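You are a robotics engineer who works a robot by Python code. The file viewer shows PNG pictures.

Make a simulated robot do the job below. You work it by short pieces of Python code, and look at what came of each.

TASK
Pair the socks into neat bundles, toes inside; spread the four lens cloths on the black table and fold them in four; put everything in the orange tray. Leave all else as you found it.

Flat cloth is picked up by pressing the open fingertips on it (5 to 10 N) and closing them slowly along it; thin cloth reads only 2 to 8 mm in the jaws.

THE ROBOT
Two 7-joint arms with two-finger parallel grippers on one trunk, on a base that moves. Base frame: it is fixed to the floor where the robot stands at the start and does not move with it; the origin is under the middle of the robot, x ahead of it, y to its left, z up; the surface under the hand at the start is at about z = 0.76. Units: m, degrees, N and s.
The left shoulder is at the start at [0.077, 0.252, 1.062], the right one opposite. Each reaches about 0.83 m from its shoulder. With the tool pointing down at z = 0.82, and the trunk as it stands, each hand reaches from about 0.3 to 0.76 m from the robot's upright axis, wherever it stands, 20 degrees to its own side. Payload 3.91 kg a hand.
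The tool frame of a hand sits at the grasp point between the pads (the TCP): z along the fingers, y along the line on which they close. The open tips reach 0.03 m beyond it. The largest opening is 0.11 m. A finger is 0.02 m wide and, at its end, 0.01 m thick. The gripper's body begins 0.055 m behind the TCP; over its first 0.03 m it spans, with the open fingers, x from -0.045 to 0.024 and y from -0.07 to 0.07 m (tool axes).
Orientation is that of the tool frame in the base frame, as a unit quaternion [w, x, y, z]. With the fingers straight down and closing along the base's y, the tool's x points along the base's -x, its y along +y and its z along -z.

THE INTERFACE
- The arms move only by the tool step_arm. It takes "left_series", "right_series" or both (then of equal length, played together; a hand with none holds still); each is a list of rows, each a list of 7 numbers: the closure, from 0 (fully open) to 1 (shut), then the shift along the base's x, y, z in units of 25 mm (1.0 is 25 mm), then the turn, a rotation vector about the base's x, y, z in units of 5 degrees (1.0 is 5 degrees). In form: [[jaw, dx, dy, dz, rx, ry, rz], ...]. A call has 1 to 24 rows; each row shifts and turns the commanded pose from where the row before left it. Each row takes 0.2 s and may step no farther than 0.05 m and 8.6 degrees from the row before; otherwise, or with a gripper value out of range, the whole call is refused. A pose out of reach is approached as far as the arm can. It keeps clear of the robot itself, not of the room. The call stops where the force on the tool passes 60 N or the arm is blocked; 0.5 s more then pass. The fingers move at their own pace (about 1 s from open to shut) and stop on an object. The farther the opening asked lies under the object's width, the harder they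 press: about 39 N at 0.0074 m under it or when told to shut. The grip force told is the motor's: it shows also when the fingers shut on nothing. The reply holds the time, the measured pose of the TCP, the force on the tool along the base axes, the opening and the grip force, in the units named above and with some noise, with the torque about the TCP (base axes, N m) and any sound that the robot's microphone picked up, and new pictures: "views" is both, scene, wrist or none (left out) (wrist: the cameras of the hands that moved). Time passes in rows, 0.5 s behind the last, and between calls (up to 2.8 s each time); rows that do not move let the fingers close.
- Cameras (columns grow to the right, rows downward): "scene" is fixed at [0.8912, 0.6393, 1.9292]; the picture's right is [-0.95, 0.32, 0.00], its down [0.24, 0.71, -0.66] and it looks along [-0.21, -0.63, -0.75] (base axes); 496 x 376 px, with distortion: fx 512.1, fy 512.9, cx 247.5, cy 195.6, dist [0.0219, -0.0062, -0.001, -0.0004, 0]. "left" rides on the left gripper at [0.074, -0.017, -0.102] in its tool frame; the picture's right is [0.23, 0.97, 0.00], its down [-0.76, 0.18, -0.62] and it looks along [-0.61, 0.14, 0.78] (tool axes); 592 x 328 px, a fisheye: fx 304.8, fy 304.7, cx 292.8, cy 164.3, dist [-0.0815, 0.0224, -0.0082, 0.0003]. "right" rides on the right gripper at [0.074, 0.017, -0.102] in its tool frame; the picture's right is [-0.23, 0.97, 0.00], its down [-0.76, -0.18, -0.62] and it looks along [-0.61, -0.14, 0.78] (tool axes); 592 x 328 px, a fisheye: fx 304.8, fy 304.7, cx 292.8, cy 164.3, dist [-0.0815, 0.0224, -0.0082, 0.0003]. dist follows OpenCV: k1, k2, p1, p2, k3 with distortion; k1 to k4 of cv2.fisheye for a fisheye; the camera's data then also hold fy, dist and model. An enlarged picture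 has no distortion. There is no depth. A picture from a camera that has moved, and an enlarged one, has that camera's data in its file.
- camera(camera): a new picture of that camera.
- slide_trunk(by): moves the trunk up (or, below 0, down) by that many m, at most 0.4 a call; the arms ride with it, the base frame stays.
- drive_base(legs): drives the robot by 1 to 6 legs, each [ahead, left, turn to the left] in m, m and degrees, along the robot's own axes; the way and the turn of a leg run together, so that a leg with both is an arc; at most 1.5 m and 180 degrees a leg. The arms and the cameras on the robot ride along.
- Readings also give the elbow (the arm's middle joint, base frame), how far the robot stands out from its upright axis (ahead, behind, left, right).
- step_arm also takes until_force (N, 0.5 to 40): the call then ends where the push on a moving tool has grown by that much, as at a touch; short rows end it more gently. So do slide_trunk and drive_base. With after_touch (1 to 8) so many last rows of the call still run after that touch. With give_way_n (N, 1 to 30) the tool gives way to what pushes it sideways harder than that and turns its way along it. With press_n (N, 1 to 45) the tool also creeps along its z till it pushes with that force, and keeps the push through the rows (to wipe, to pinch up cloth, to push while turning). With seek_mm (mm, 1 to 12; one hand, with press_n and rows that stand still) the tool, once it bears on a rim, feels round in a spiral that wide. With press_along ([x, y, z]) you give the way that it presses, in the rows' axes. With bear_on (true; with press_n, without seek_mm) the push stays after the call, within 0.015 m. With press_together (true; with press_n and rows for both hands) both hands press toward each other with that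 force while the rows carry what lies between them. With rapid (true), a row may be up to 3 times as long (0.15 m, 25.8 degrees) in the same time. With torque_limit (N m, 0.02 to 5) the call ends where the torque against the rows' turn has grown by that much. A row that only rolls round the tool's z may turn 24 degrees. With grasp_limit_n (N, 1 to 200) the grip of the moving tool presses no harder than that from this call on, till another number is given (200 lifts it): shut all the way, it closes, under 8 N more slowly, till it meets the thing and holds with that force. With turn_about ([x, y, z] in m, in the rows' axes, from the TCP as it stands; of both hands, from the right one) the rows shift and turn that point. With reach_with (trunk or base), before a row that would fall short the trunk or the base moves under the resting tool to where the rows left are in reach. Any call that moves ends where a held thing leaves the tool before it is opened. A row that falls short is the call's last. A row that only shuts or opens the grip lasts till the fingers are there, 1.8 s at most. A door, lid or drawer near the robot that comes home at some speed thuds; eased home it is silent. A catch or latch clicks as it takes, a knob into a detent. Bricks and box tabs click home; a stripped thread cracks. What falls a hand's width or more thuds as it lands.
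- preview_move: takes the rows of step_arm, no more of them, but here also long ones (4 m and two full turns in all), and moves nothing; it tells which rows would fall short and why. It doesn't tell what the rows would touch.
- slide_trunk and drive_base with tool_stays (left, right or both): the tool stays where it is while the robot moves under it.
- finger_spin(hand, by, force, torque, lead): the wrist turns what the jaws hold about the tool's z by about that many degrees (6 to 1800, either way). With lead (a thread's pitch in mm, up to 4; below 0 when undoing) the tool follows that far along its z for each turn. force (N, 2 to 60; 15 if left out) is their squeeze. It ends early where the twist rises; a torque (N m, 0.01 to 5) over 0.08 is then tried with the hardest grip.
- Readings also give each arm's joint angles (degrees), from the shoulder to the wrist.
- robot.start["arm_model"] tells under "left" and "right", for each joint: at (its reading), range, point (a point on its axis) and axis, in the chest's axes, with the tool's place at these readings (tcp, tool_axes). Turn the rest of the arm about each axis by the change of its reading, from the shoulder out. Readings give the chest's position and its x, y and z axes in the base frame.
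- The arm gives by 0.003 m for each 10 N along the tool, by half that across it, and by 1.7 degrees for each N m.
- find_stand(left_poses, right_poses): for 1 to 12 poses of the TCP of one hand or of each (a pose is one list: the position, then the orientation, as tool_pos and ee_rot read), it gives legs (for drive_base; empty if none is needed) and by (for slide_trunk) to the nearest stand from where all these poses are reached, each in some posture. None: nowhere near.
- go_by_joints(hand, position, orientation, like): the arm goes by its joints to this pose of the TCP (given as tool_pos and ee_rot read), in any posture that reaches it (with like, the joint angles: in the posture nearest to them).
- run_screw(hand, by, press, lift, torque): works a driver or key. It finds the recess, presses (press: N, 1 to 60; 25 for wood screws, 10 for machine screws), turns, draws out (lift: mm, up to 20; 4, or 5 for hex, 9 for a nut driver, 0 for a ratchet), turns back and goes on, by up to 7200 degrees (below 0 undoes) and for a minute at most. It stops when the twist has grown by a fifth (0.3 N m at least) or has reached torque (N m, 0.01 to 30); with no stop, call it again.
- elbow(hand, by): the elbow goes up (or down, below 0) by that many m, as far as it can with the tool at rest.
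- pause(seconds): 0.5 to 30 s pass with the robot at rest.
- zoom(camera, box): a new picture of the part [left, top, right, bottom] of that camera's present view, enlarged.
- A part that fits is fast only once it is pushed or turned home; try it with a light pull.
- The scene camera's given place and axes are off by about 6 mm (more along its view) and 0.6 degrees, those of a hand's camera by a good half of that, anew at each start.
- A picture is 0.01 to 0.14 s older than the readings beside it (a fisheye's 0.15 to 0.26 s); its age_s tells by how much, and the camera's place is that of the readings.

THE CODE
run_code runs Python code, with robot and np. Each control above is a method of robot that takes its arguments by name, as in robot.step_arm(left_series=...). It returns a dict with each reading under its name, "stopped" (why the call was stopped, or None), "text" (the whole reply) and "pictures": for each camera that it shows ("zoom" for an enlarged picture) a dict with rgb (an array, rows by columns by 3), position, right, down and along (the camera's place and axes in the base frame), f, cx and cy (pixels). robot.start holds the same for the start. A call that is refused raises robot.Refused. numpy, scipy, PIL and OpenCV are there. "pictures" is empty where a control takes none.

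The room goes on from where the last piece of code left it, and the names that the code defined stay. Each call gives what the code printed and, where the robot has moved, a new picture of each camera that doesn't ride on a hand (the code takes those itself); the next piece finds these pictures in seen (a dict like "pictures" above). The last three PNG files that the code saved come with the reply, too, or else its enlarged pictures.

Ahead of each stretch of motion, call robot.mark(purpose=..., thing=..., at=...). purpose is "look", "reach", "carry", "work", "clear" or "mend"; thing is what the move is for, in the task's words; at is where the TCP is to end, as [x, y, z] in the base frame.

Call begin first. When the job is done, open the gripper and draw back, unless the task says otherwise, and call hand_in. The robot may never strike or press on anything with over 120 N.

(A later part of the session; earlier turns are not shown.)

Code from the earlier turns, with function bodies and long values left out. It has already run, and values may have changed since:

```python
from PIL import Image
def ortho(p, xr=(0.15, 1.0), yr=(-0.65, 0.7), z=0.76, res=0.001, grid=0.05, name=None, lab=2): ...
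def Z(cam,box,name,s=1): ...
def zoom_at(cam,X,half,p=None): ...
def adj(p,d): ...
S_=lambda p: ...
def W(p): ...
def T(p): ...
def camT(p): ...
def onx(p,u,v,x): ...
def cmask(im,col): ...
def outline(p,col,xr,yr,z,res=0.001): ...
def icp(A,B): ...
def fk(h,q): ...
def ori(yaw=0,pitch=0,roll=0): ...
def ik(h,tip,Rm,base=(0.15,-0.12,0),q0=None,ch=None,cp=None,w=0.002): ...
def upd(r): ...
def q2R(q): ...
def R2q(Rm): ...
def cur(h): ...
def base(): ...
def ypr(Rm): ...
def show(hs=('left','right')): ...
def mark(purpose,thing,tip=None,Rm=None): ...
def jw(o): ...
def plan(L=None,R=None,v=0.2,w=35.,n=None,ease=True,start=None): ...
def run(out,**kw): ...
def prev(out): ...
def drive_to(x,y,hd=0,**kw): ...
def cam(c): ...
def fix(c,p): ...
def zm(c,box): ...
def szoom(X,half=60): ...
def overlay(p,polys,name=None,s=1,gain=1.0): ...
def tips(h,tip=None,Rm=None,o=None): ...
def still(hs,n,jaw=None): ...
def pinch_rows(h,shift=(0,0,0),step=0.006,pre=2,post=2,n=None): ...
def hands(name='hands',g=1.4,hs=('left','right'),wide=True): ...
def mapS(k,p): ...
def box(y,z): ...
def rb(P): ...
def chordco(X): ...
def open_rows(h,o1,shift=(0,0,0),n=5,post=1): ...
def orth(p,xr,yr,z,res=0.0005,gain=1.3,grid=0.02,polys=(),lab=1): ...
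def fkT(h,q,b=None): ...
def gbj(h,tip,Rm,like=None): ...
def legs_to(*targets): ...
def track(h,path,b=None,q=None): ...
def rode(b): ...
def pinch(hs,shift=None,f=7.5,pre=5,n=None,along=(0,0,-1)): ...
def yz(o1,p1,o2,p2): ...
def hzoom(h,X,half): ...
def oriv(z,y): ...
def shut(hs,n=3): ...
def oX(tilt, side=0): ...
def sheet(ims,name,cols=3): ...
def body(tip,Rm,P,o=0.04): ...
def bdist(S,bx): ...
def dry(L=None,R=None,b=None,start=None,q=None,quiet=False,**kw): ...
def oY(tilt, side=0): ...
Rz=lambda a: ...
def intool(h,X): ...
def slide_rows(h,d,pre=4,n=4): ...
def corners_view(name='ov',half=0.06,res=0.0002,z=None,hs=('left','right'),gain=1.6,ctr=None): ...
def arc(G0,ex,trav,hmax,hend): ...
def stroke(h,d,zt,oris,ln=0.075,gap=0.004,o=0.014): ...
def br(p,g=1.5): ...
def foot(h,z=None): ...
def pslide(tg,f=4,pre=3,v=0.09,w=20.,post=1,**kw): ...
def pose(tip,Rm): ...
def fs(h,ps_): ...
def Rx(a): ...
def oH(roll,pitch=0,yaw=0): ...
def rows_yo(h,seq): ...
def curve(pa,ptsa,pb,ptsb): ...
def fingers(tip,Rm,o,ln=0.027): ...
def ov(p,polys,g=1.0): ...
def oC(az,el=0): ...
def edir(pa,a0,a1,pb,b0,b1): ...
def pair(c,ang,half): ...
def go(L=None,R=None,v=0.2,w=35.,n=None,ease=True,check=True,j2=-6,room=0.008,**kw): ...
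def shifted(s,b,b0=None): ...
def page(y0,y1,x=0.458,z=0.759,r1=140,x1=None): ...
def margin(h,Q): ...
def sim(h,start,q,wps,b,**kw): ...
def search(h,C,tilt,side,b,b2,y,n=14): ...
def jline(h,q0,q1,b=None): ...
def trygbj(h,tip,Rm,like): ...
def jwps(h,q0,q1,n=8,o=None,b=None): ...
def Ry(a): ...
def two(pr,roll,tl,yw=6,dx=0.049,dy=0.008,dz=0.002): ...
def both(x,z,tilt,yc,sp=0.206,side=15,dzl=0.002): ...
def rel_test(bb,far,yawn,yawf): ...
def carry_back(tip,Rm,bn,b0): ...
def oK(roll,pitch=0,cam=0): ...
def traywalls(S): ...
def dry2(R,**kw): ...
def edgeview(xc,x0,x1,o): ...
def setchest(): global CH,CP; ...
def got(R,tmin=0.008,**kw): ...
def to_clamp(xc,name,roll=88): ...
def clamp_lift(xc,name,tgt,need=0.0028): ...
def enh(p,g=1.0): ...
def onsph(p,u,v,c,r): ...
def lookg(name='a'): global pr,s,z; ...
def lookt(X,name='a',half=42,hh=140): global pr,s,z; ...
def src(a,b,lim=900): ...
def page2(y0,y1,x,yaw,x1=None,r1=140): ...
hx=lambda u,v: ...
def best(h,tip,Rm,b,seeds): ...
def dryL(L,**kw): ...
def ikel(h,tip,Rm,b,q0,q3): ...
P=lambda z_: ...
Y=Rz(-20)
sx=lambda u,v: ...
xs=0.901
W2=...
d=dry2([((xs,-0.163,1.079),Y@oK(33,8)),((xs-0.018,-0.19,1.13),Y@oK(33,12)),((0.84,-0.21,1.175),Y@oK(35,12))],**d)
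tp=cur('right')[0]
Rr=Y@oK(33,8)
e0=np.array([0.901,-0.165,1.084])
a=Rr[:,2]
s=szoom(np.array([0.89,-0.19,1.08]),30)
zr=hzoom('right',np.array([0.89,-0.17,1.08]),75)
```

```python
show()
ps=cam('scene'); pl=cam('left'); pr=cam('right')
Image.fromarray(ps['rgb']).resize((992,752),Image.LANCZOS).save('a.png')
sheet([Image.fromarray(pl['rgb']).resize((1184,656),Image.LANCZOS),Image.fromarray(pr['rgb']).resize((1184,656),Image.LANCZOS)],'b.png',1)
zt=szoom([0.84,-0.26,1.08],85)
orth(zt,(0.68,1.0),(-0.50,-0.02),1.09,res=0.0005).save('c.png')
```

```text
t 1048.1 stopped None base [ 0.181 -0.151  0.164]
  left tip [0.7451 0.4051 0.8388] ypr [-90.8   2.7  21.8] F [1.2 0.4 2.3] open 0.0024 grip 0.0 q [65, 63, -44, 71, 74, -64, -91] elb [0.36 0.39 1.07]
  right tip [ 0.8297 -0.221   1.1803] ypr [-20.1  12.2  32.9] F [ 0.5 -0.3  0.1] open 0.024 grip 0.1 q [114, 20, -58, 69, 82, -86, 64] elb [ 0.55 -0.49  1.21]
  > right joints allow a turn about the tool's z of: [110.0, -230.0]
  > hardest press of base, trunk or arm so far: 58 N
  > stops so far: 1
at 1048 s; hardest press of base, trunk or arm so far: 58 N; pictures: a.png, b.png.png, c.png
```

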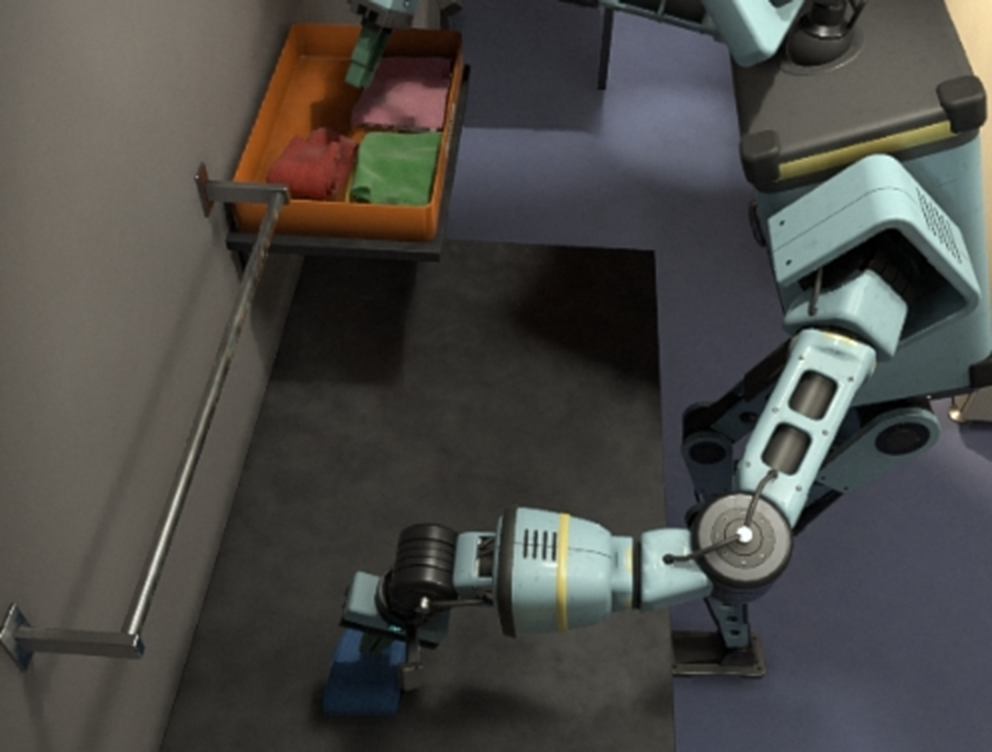

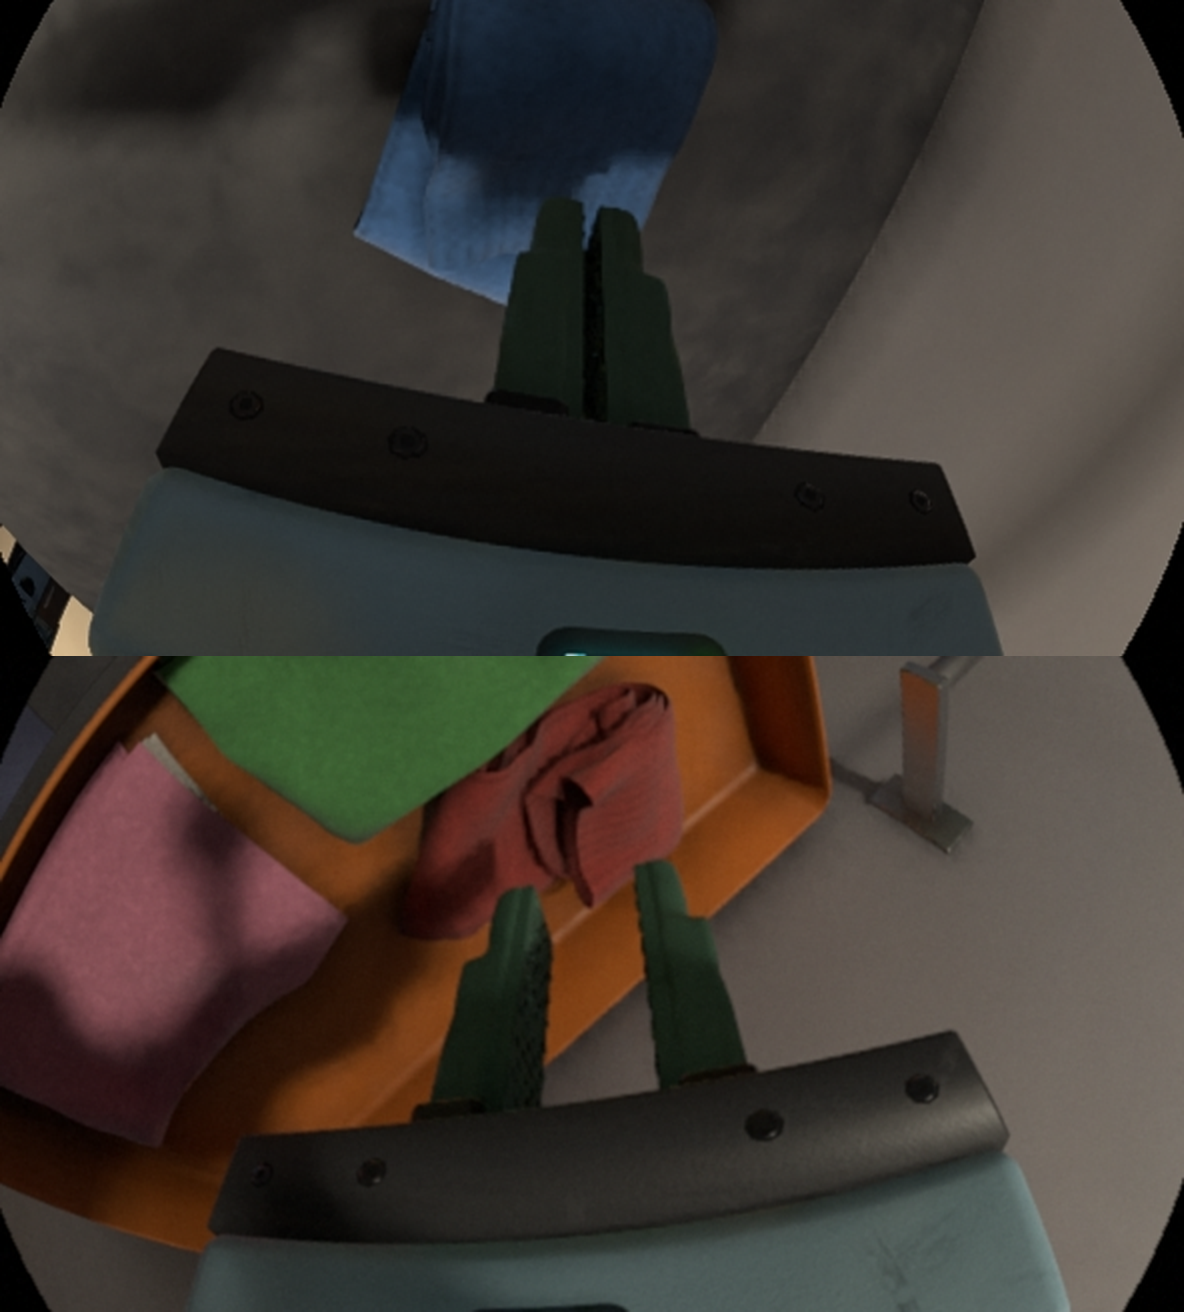

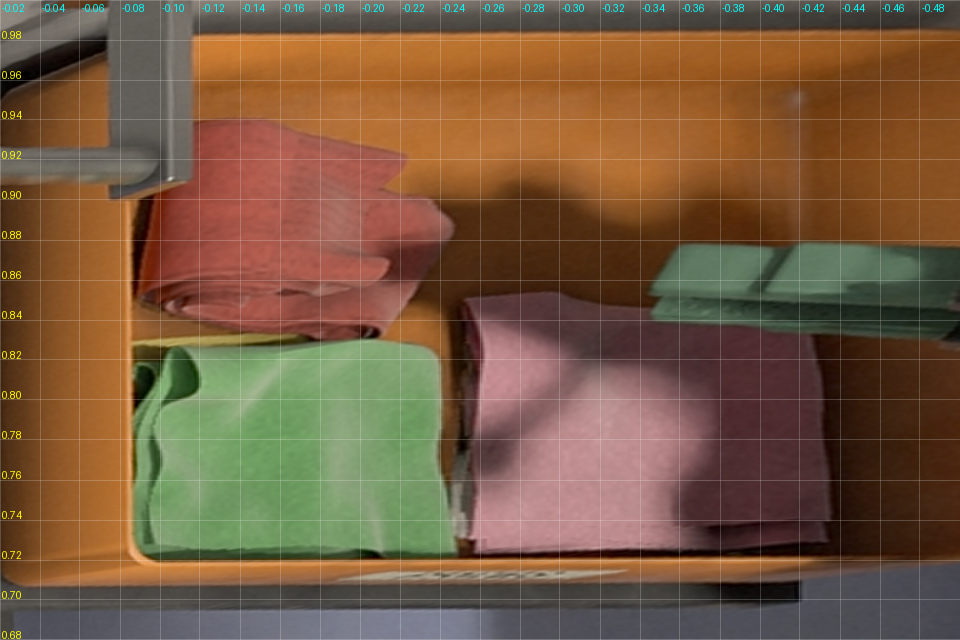

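```python
s=szoom(np.array([0.89,-0.19,1.08]),42); zr=hzoom('right',np.array([0.89,-0.18,1.08]),80)
br(zr,1.5).resize((900,900),Image.LANCZOS).save('a.png')
br(s,1.2).resize((992,752),Image.LANCZOS).save('b.png')
pr=cam('right')
orth(pr,(0.78,1.0),(-0.34,-0.04),1.075,res=0.0003,gain=1.4).save('c.png')
print(zr['position'],s['position'])
```

```text
[ 0.7164 -0.2409  1.2809] [0.5603 0.9425 1.9269]
at 1048 s; hardest press of base, trunk or arm so far: 58 N; pictures: a.png, b.png, c.png
```

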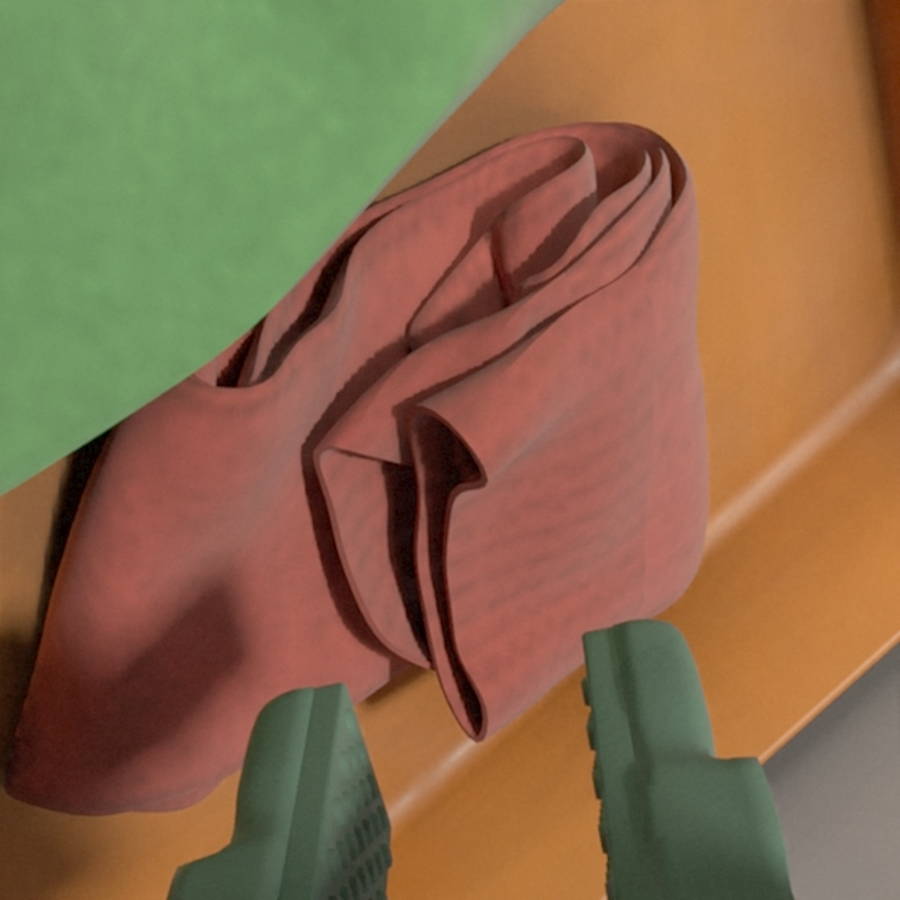

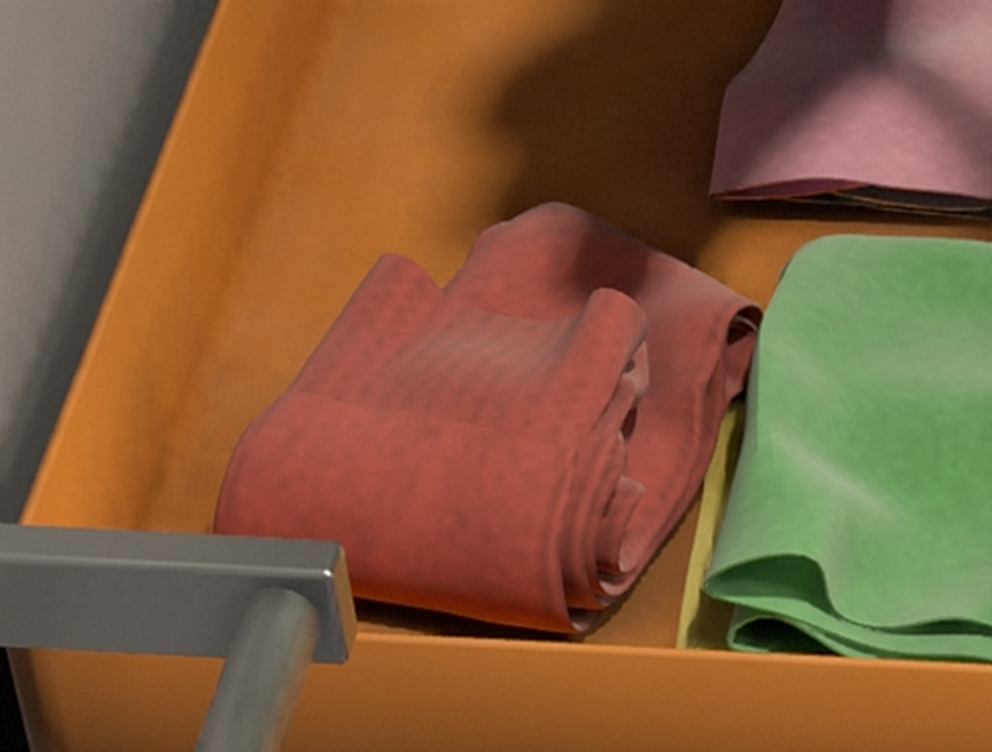

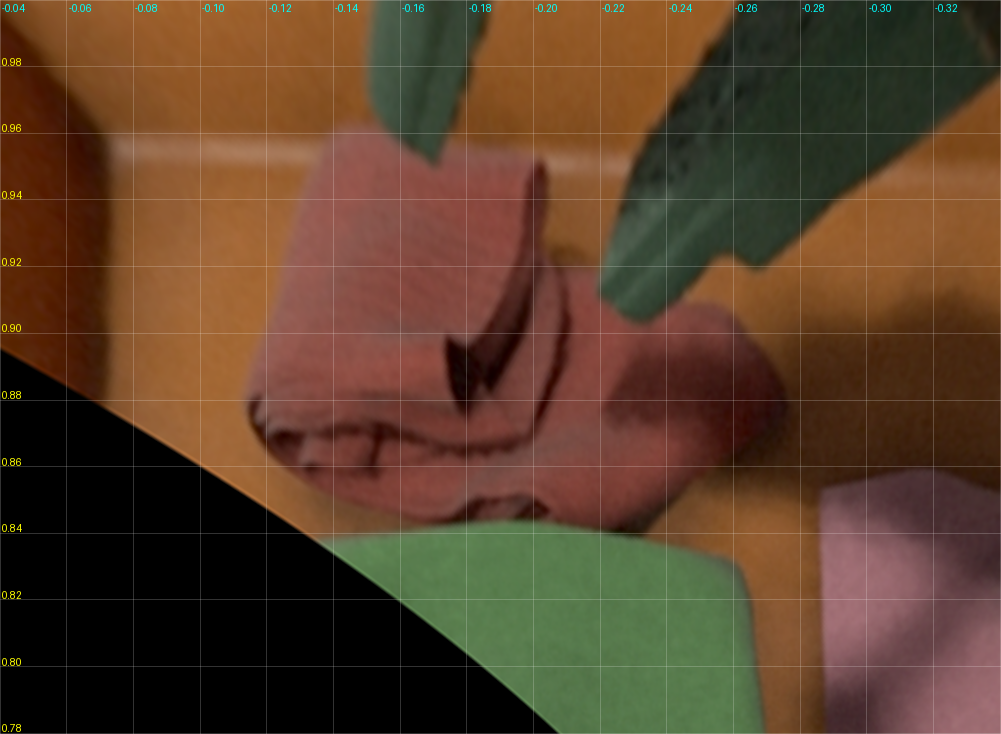

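```python
Y=Rz(-20)
Rn=Rz(-8)@oK(8,11)
Wn=[((0.868,-0.285,1.135),Rz(-12)@oK(16,11),0.003),((0.886,-0.301,1.092),Rn,0.003),((0.887,-0.298,1.070),Rn,0.003)]
d=dry2(Wn,v=0.12)
d=dry2([((0.893,-0.222,1.070),Rn,0.003)],v=0.06,**d)
d=dry2([((0.888,-0.24,1.10),Rn,0.003),((0.85,-0.26,1.16),Rz(-8)@oK(15,10),0.003)],**d)
```

```text
right n 9 err 0.0001 min [114, 8, -70, 34, 76, -94, 32] max [119, 20, -58, 69, 83, -86, 64] elb [ 0.56 -0.43  1.21] {'shelf': -0.014}
   hand-hand 0.394
   tray 0.037 q [116, 9, -70, 36, 76, -91, 33]
right n 9 err 0.0035 min [116, -9, -71, 11, 76, -91, 26] max [120, 9, -70, 36, 76, -87, 33] elb [ 0.55 -0.32  1.23] {'shelf': -0.014, 'wall': 0.059}
   hand-hand 0.379
   tray 0.037 q [120, -9, -71, 11, 76, -87, 27]
right n 5 err 0.0197 min [120, -9, -71, 4, 76, -98, 20] max [129, -7, -66, 11, 80, -87, 27] elb [ 0.54 -0.34  1.29] {'shelf': -0.014, 'wall': 0.059}
   hand-hand 0.379
   tray 0.037 q [129, -7, -66, 4, 80, -98, 20]
at 1048 s; hardest press of base, trunk or arm so far: 58 N; pictures: none, as the robot has not moved
```

```python
for yaw,ro,pi in((-20,15,16),(-20,18,12),(-10,15,18),(-20,10,20),(-10,20,15),(-15,14,20)):
    Rn=Rz(yaw)@oK(ro,pi); print('==',yaw,ro,pi,Rn[:,2].round(2))
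    Wn=[((0.862,-0.288,1.135),Rz(yaw)@oK((ro+33)/2,pi),0.003),((0.884,-0.303,1.092),Rn,0.003),((0.889,-0.298,1.070),Rn,0.003),((0.895,-0.222,1.070),Rn,0.003),((0.885,-0.24,1.10),Rn,0.003),((0.84,-0.26,1.16),Rn,0.003)]
    d=dry2(Wn,v=0.12)
```

```text
== -20 15 16 [ 0.34  0.15 -0.93]
right n 17 err 0.0002 min [112, 5, -70, 43, 72, -96, 52] max [119, 23, -58, 69, 82, -84, 64] elb [ 0.55 -0.47  1.23] {'shelf': -0.014}
   hand-hand 0.394
   tray 0.034 q [119, 16, -66, 62, 76, -96, 62]
== -20 18 12 [ 0.29  0.22 -0.93]
right n 17 err 0.0002 min [112, 5, -68, 38, 75, -95, 49] max [119, 22, -58, 69, 82, -84, 64] elb [ 0.55 -0.47  1.23] {'shelf': -0.014}
   hand-hand 0.394
   tray 0.033 q [119, 16, -64, 59, 79, -95, 60]
== -10 15 18 [ 0.34  0.2  -0.92]
right n 17 err 0.0002 min [111, 7, -69, 45, 73, -94, 41] max [118, 23, -58, 69, 82, -82, 64] elb [ 0.55 -0.48  1.23] {'shelf': -0.014}
   hand-hand 0.394
   tray 0.033 q [118, 18, -65, 64, 77, -94, 51]
== -20 10 20 [ 0.38  0.05 -0.93]
right n 17 err 0.0002 min [113, 4, -73, 44, 67, -97, 55] max [120, 23, -58, 69, 82, -85, 64] elb [ 0.55 -0.46  1.24] {'shelf': -0.014}
   hand-hand 0.394
   tray 0.034 q [120, 15, -69, 64, 72, -97, 63]
== -10 20 15 [ 0.3   0.29 -0.91]
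right n 17 err 0.0002 min [110, 8, -66, 42, 77, -93, 38] max [117, 23, -58, 69, 83, -82, 64] elb [ 0.55 -0.49  1.22] {'shelf': -0.014}
   hand-hand 0.394
   tray 0.032 q [117, 19, -63, 62, 81, -93, 49]
== -15 14 20 [ 0.38  0.15 -0.91]
right n 17 err 0.0002 min [111, 8, -70, 49, 70, -94, 49] max [119, 24, -58, 69, 82, -82, 64] elb [ 0.55 -0.48  1.23] {'shelf': -0.014}
   hand-hand 0.394
   tray 0.033 q [119, 18, -66, 66, 74, -94, 58]
at 1048 s; hardest press of base, trunk or arm so far: 58 N; pictures: none, as the robot has not moved
```

```python
Rn=Rz(-12)@oK(12,17)
mark('mend','red socks',(0.895,-0.232,1.070),Rn)
Wn=[((0.864,-0.288,1.135),Rz(-15)@oK(22,15),0.003),((0.885,-0.304,1.092),Rn,0.003),((0.890,-0.300,1.070),Rn,0.003)]
got(Wn,v=0.12); show(['right'])
zr0=hzoom('right',np.array([0.89,-0.24,1.075]),110)
got([((0.896,-0.236,1.070),Rn,0.003)],v=0.05); show(['right'])
zr=hzoom('right',np.array([0.89,-0.19,1.075]),130); s=szoom(np.array([0.89,-0.19,1.08]),42)
sheet([br(zr0,1.4),br(zr,1.4),br(s,1.2).resize((783,592))],'a',2)
```

```text
t 1050.5 stopped None base [ 0.181 -0.151  0.164]
  right tip [ 0.8898 -0.2989  1.0697] ypr [-12.1  16.9  12.2] F [ 0.1  0.  -0.1] open 0.0022 grip 0.1 q [112, 16, -67, 51, 72, -87, 43] elb [ 0.56 -0.47  1.19]
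  > right joints allow a turn about the tool's z of: [130.0, -210.0]
  > hardest press of base, trunk or arm so far: 58 N
  > stops so far: 1
t 1052.6 stopped None base [ 0.181 -0.151  0.164]
  right tip [ 0.8966 -0.2361  1.0693] ypr [-12.2  16.8  12.3] F [0.1 0.  0.2] open 0.0022 grip 0.0 q [114, 6, -69, 41, 72, -85, 44] elb [ 0.56 -0.41  1.2 ]
  > right joints allow a turn about the tool's z of: [130.0, -210.0]
  > hardest press of base, trunk or arm so far: 58 N
  > stops so far: 1
at 1053 s; hardest press of base, trunk or arm so far: 58 N; pictures: scene, a.png
```

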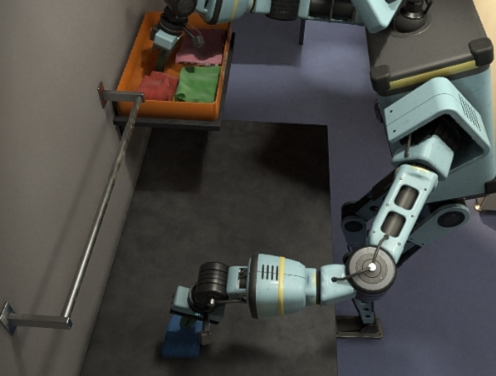

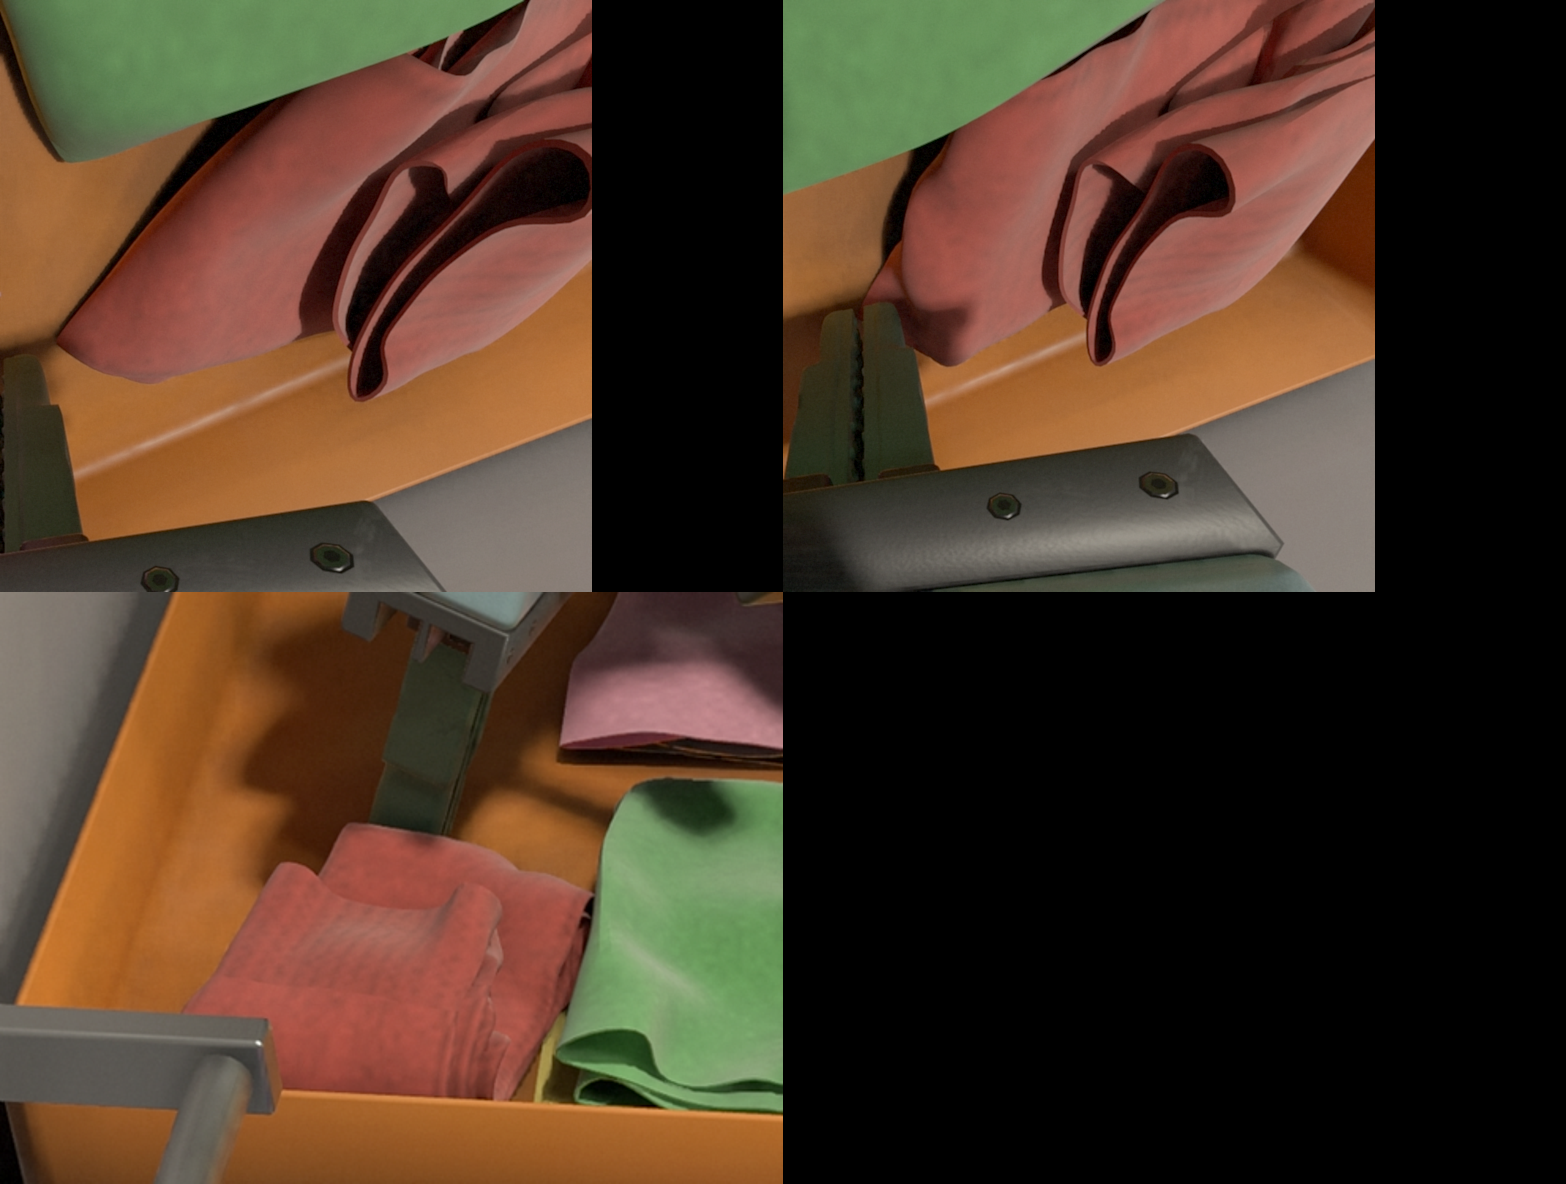

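```python
pr=cam('right')
br(pr,1.4).resize((1184,656),Image.LANCZOS).save('a.png')
s=szoom(np.array([0.89,-0.17,1.08]),42)
sheet([orth(pr,(0.80,1.0),(-0.30,-0.04),1.085,res=0.0004,gain=1.4),orth(s,(0.80,1.0),(-0.30,-0.04),1.095,res=0.0004,gain=1.2)],'b',2)
```

```text
at 1053 s; hardest press of base, trunk or arm so far: 58 N; pictures: a.png, b.png
```

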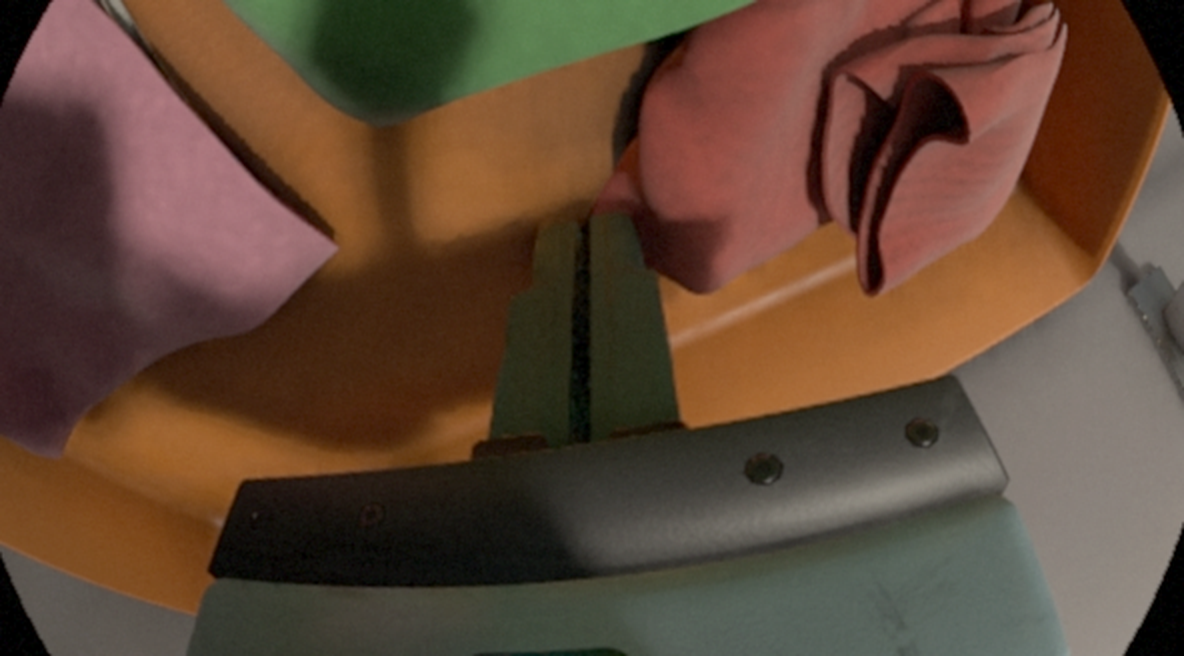

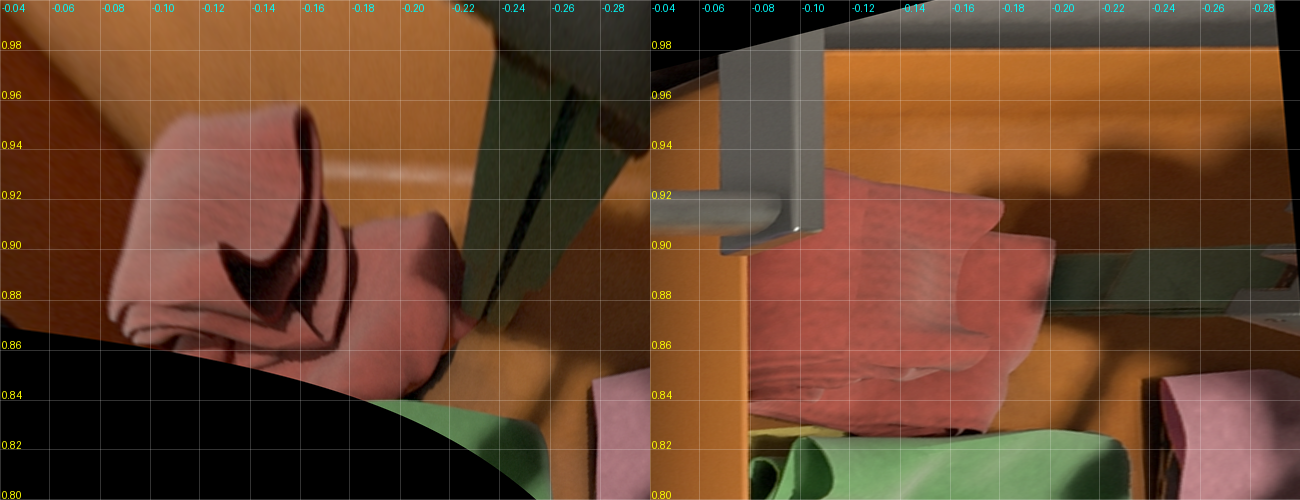

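```python
pl=cam('left'); zl=hzoom('left',np.array([0.745,0.385,0.78]),120); s=szoom(np.array([0.745,0.39,0.78]),42)
sheet([orth(pl,(0.65,0.85),(0.29,0.49),0.785,res=0.00034,gain=1.6,polys=foot('left')),br(zl,1.8),orth(s,(0.65,0.85),(0.29,0.49),0.785,res=0.00034,gain=1.6),br(s,1.6).resize((783,592))],'a',2)
print(pl['position'])
```

```text
[0.6821 0.4848 0.9514]
at 1053 s; hardest press of base, trunk or arm so far: 58 N; pictures: a.png
```

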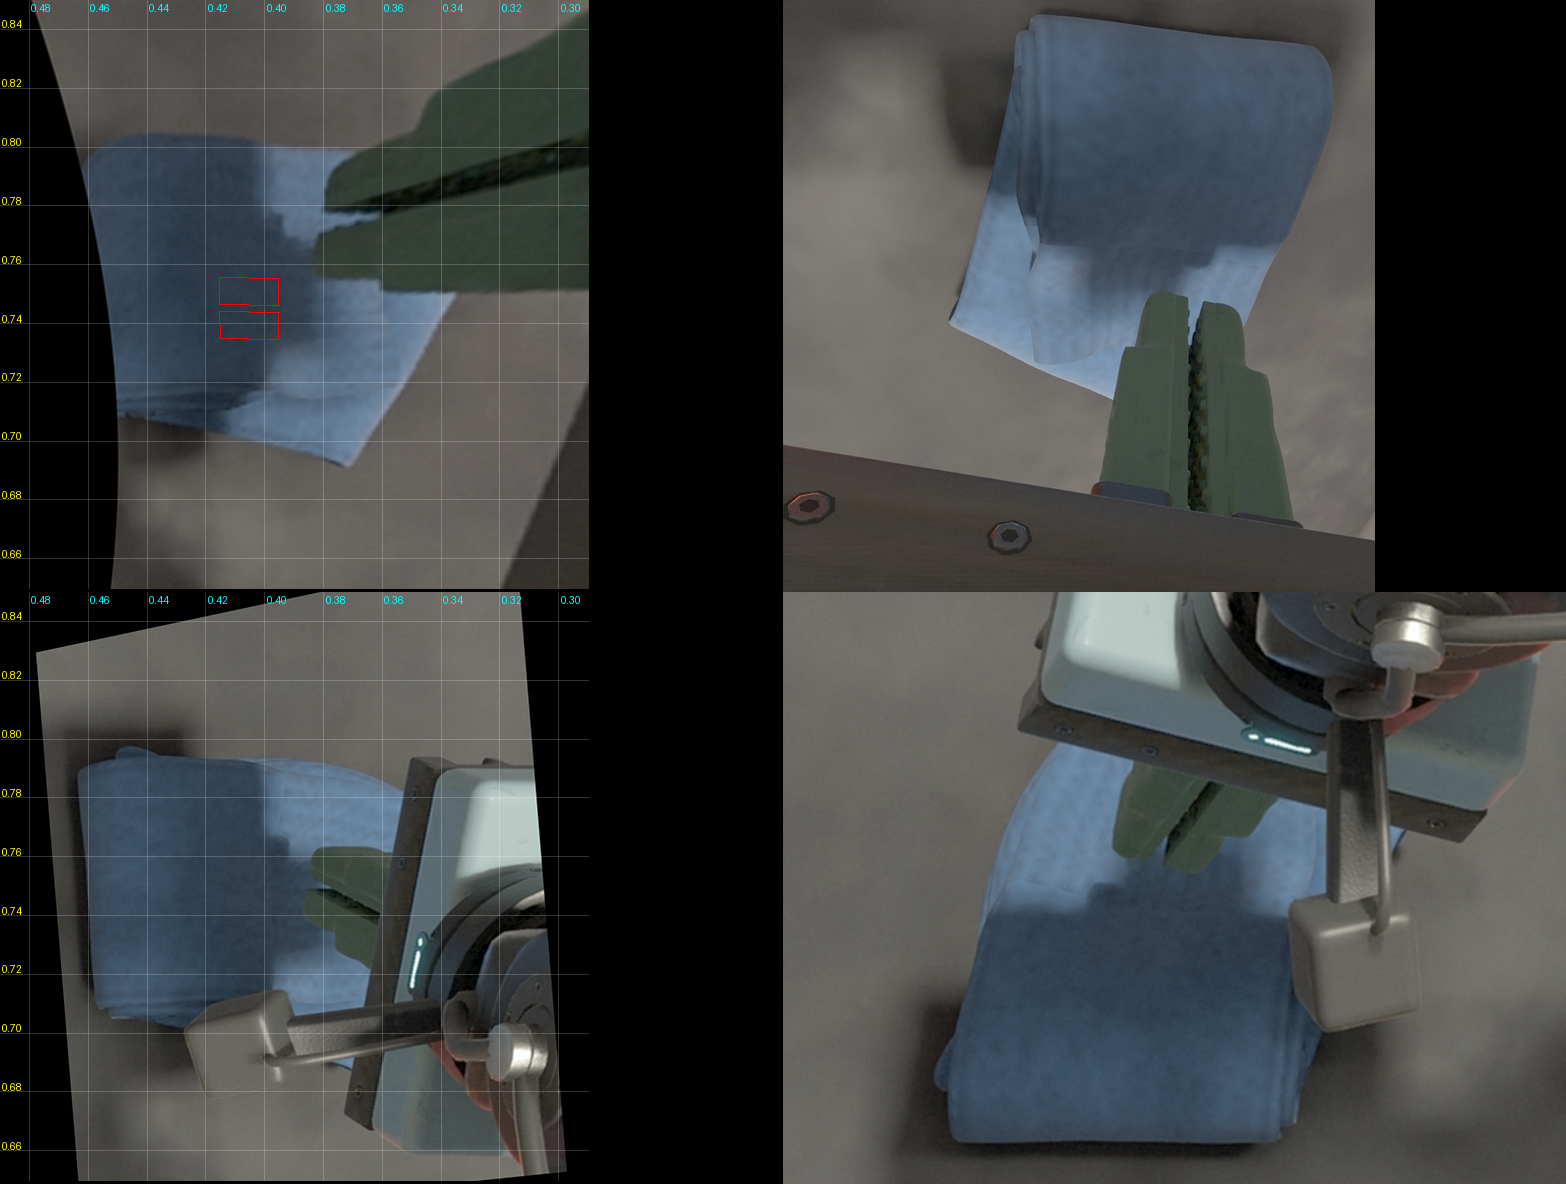

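```python
Rc=Y@oK(88); Rs=oY(20,-4)
mark('mend','red socks',(0.897,-0.214,1.070),Rn)
Wn=[((0.897,-0.214,1.0695),Rn,0.003)]
got(Wn,v=0.04); show(['right'])
zr=hzoom('right',np.array([0.89,-0.17,1.075]),150); s=szoom(np.array([0.89,-0.17,1.08]),42)
sheet([br(zr,1.4),br(s,1.2).resize((783,592))],'a',2)
Rw=[((0.888,-0.226,1.10),Rn,0.003),((0.83,-0.24,1.165),Rz(-12)@oK(18,13),0.003),((0.67,-0.26,1.19),Rz(-10)@oK(28,4),0.02),((0.575,-0.33,1.10),Rz(-12)@oK(42),0.03),((0.575,-0.42,0.93),Rz(-16)@oK(62),0.05),((0.585,-0.465,0.82),Rz(-20)@oK(82),0.07),((0.594,-0.44,0.783),Rc,0.07)]
d=dry2(Rw,v=0.25,w=40)
d=dryL([((0.755,0.412,0.79),Rs)],**d)
d=dryL([((0.665,0.22,0.786),oY(14,-13)),((0.615,0.02,0.786),oY(10,-24)),((0.612,-0.32,0.786),oY(10,-40))],**d)
d=dryL([((0.612,-0.389,0.786),oY(13,-46))],**d)
```

```text
t 1054.2 stopped None base [ 0.181 -0.151  0.164]
  right tip [ 0.8966 -0.2142  1.0705] ypr [-11.8  16.9  11.6] F [ 0.5 -0.7 -0.1] open 0.0022 grip 0.1 q [115, 2, -69, 37, 71, -84, 44] elb [ 0.56 -0.39  1.21]
  > right joints allow a turn about the tool's z of: [130.0, -210.0]
  > hardest press of base, trunk or arm so far: 58 N
  > stops so far: 1
right n 22 err 0.0002 min [17, 2, -69, 37, 71, -101, -32] max [118, 84, -26, 129, 156, -41, 83] elb [ 0.26 -0.65  0.96] {'shelf': -0.014}
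   hand-hand 0.394
   tray 0.035 q [24, 51, -29, 75, 155, -66, -32]
left n 4 err 0.0 min [65, 57, -45, 58, 74, -64, -99] max [66, 63, -44, 71, 75, -62, -91] elb [0.38 0.37 1.05] {}
   hand-hand 0.394
   tray 0.391 q [66, 57, -45, 58, 75, -62, -99] max dq [0, 2, 0, 4, 0, 1, 3]
left n 21 err 0.0 min [52, 3, -63, 58, 44, -69, -99] max [66, 64, -45, 113, 75, -61, -31] elb [0.44 0.09 0.92] {}
   hand-hand 0.17
   tray 0.081 q [58, 3, -63, 87, 44, -61, -31] max dq [3, 5, 1, 9, 3, 2, 7]
left n 4 err 0.0 min [58, -6, -64, 76, 43, -61, -35] max [58, 3, -63, 87, 44, -51, -31] elb [0.43 0.04 0.92] {}
   hand-hand 0.105
   tray 0.089 q [58, -6, -64, 76, 43, -51, -35] max dq [0, 3, 0, 3, 1, 3, 1]
at 1055 s; hardest press of base, trunk or arm so far: 58 N; pictures: scene, a.png
```

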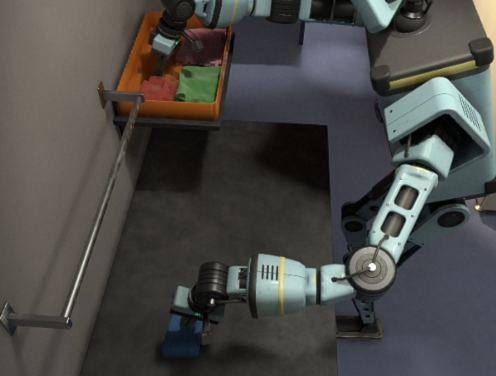

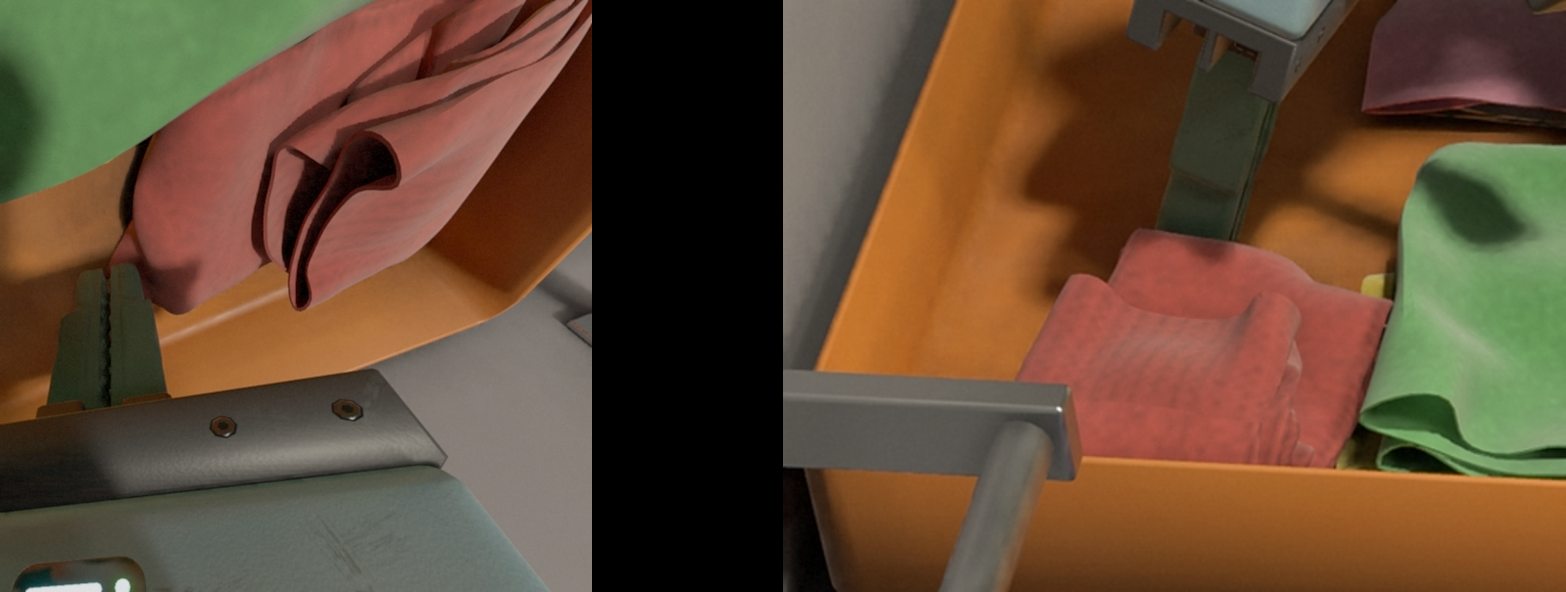

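```python
mark('reach','blue socks',(0.594,-0.44,0.783),Rc)
got(Rw[:2],v=0.16); 
pr1=cam('right'); zr=hzoom('right',np.array([0.89,-0.14,1.08]),90)
Rw2=Rw[2:]
Lw=[(None,None),(None,None),((0.748,0.407,0.832),oY(21.5,-3)),((0.752,0.410,0.818),oY(21,-3.5)),((0.755,0.412,0.806),Rs)]
out,path=plan(Lw,Rw2,v=0.25,w=40); Q,E_,PP=track('right',path['right'])
tw=min(traywalls(body(t,r,P,o=0.006)) for t,r,P in zip(path['right'][0],path['right'][1].as_matrix(),PP)); print('tray',tw); assert tw>0.015
go(L=Lw,R=Rw2,v=0.25,w=40); setchest(); show()
s=szoom(np.array([0.87,-0.22,1.08]),60); pl=cam('left')
sheet([br(zr,1.4),br(s,1.2).resize((783,592)),orth(pr1,(0.78,1.0),(-0.32,-0.04),1.085,res=0.0004,gain=1.4),orth(pl,(0.65,0.85),(0.29,0.49),0.79,res=0.00034,gain=1.6,polys=foot('left'))],'a',2)
```

```text
tray 0.09375539110142371
t 1060.5 stopped None base [ 0.181 -0.151  0.164]
  left tip [0.7555 0.4118 0.8065] ypr [-91.6   3.6  20. ] F [1.1 0.5 2.3] open 0.0024 grip 0.1 q [67, 58, -45, 60, 75, -64, -98] elb [0.38 0.37 1.06]
  right tip [ 0.5937 -0.4403  0.7828] ypr [-20.   -0.2  88.1] F [-0.1 -0.4  0.5] open 0.0702 grip 0.2 q [20, 45, -19, 75, 146, -69, -26] elb [ 0.25 -0.63  0.94]
  > left joints allow a turn about the tool's z of: [70.0, -330.0]
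  > right joints allow a turn about the tool's z of: [210.0, -160.0]
  > hardest press of base, trunk or arm so far: 58 N
  > stops so far: 1
at 1061 s; hardest press of base, trunk or arm so far: 58 N; pictures: scene, a.png
```

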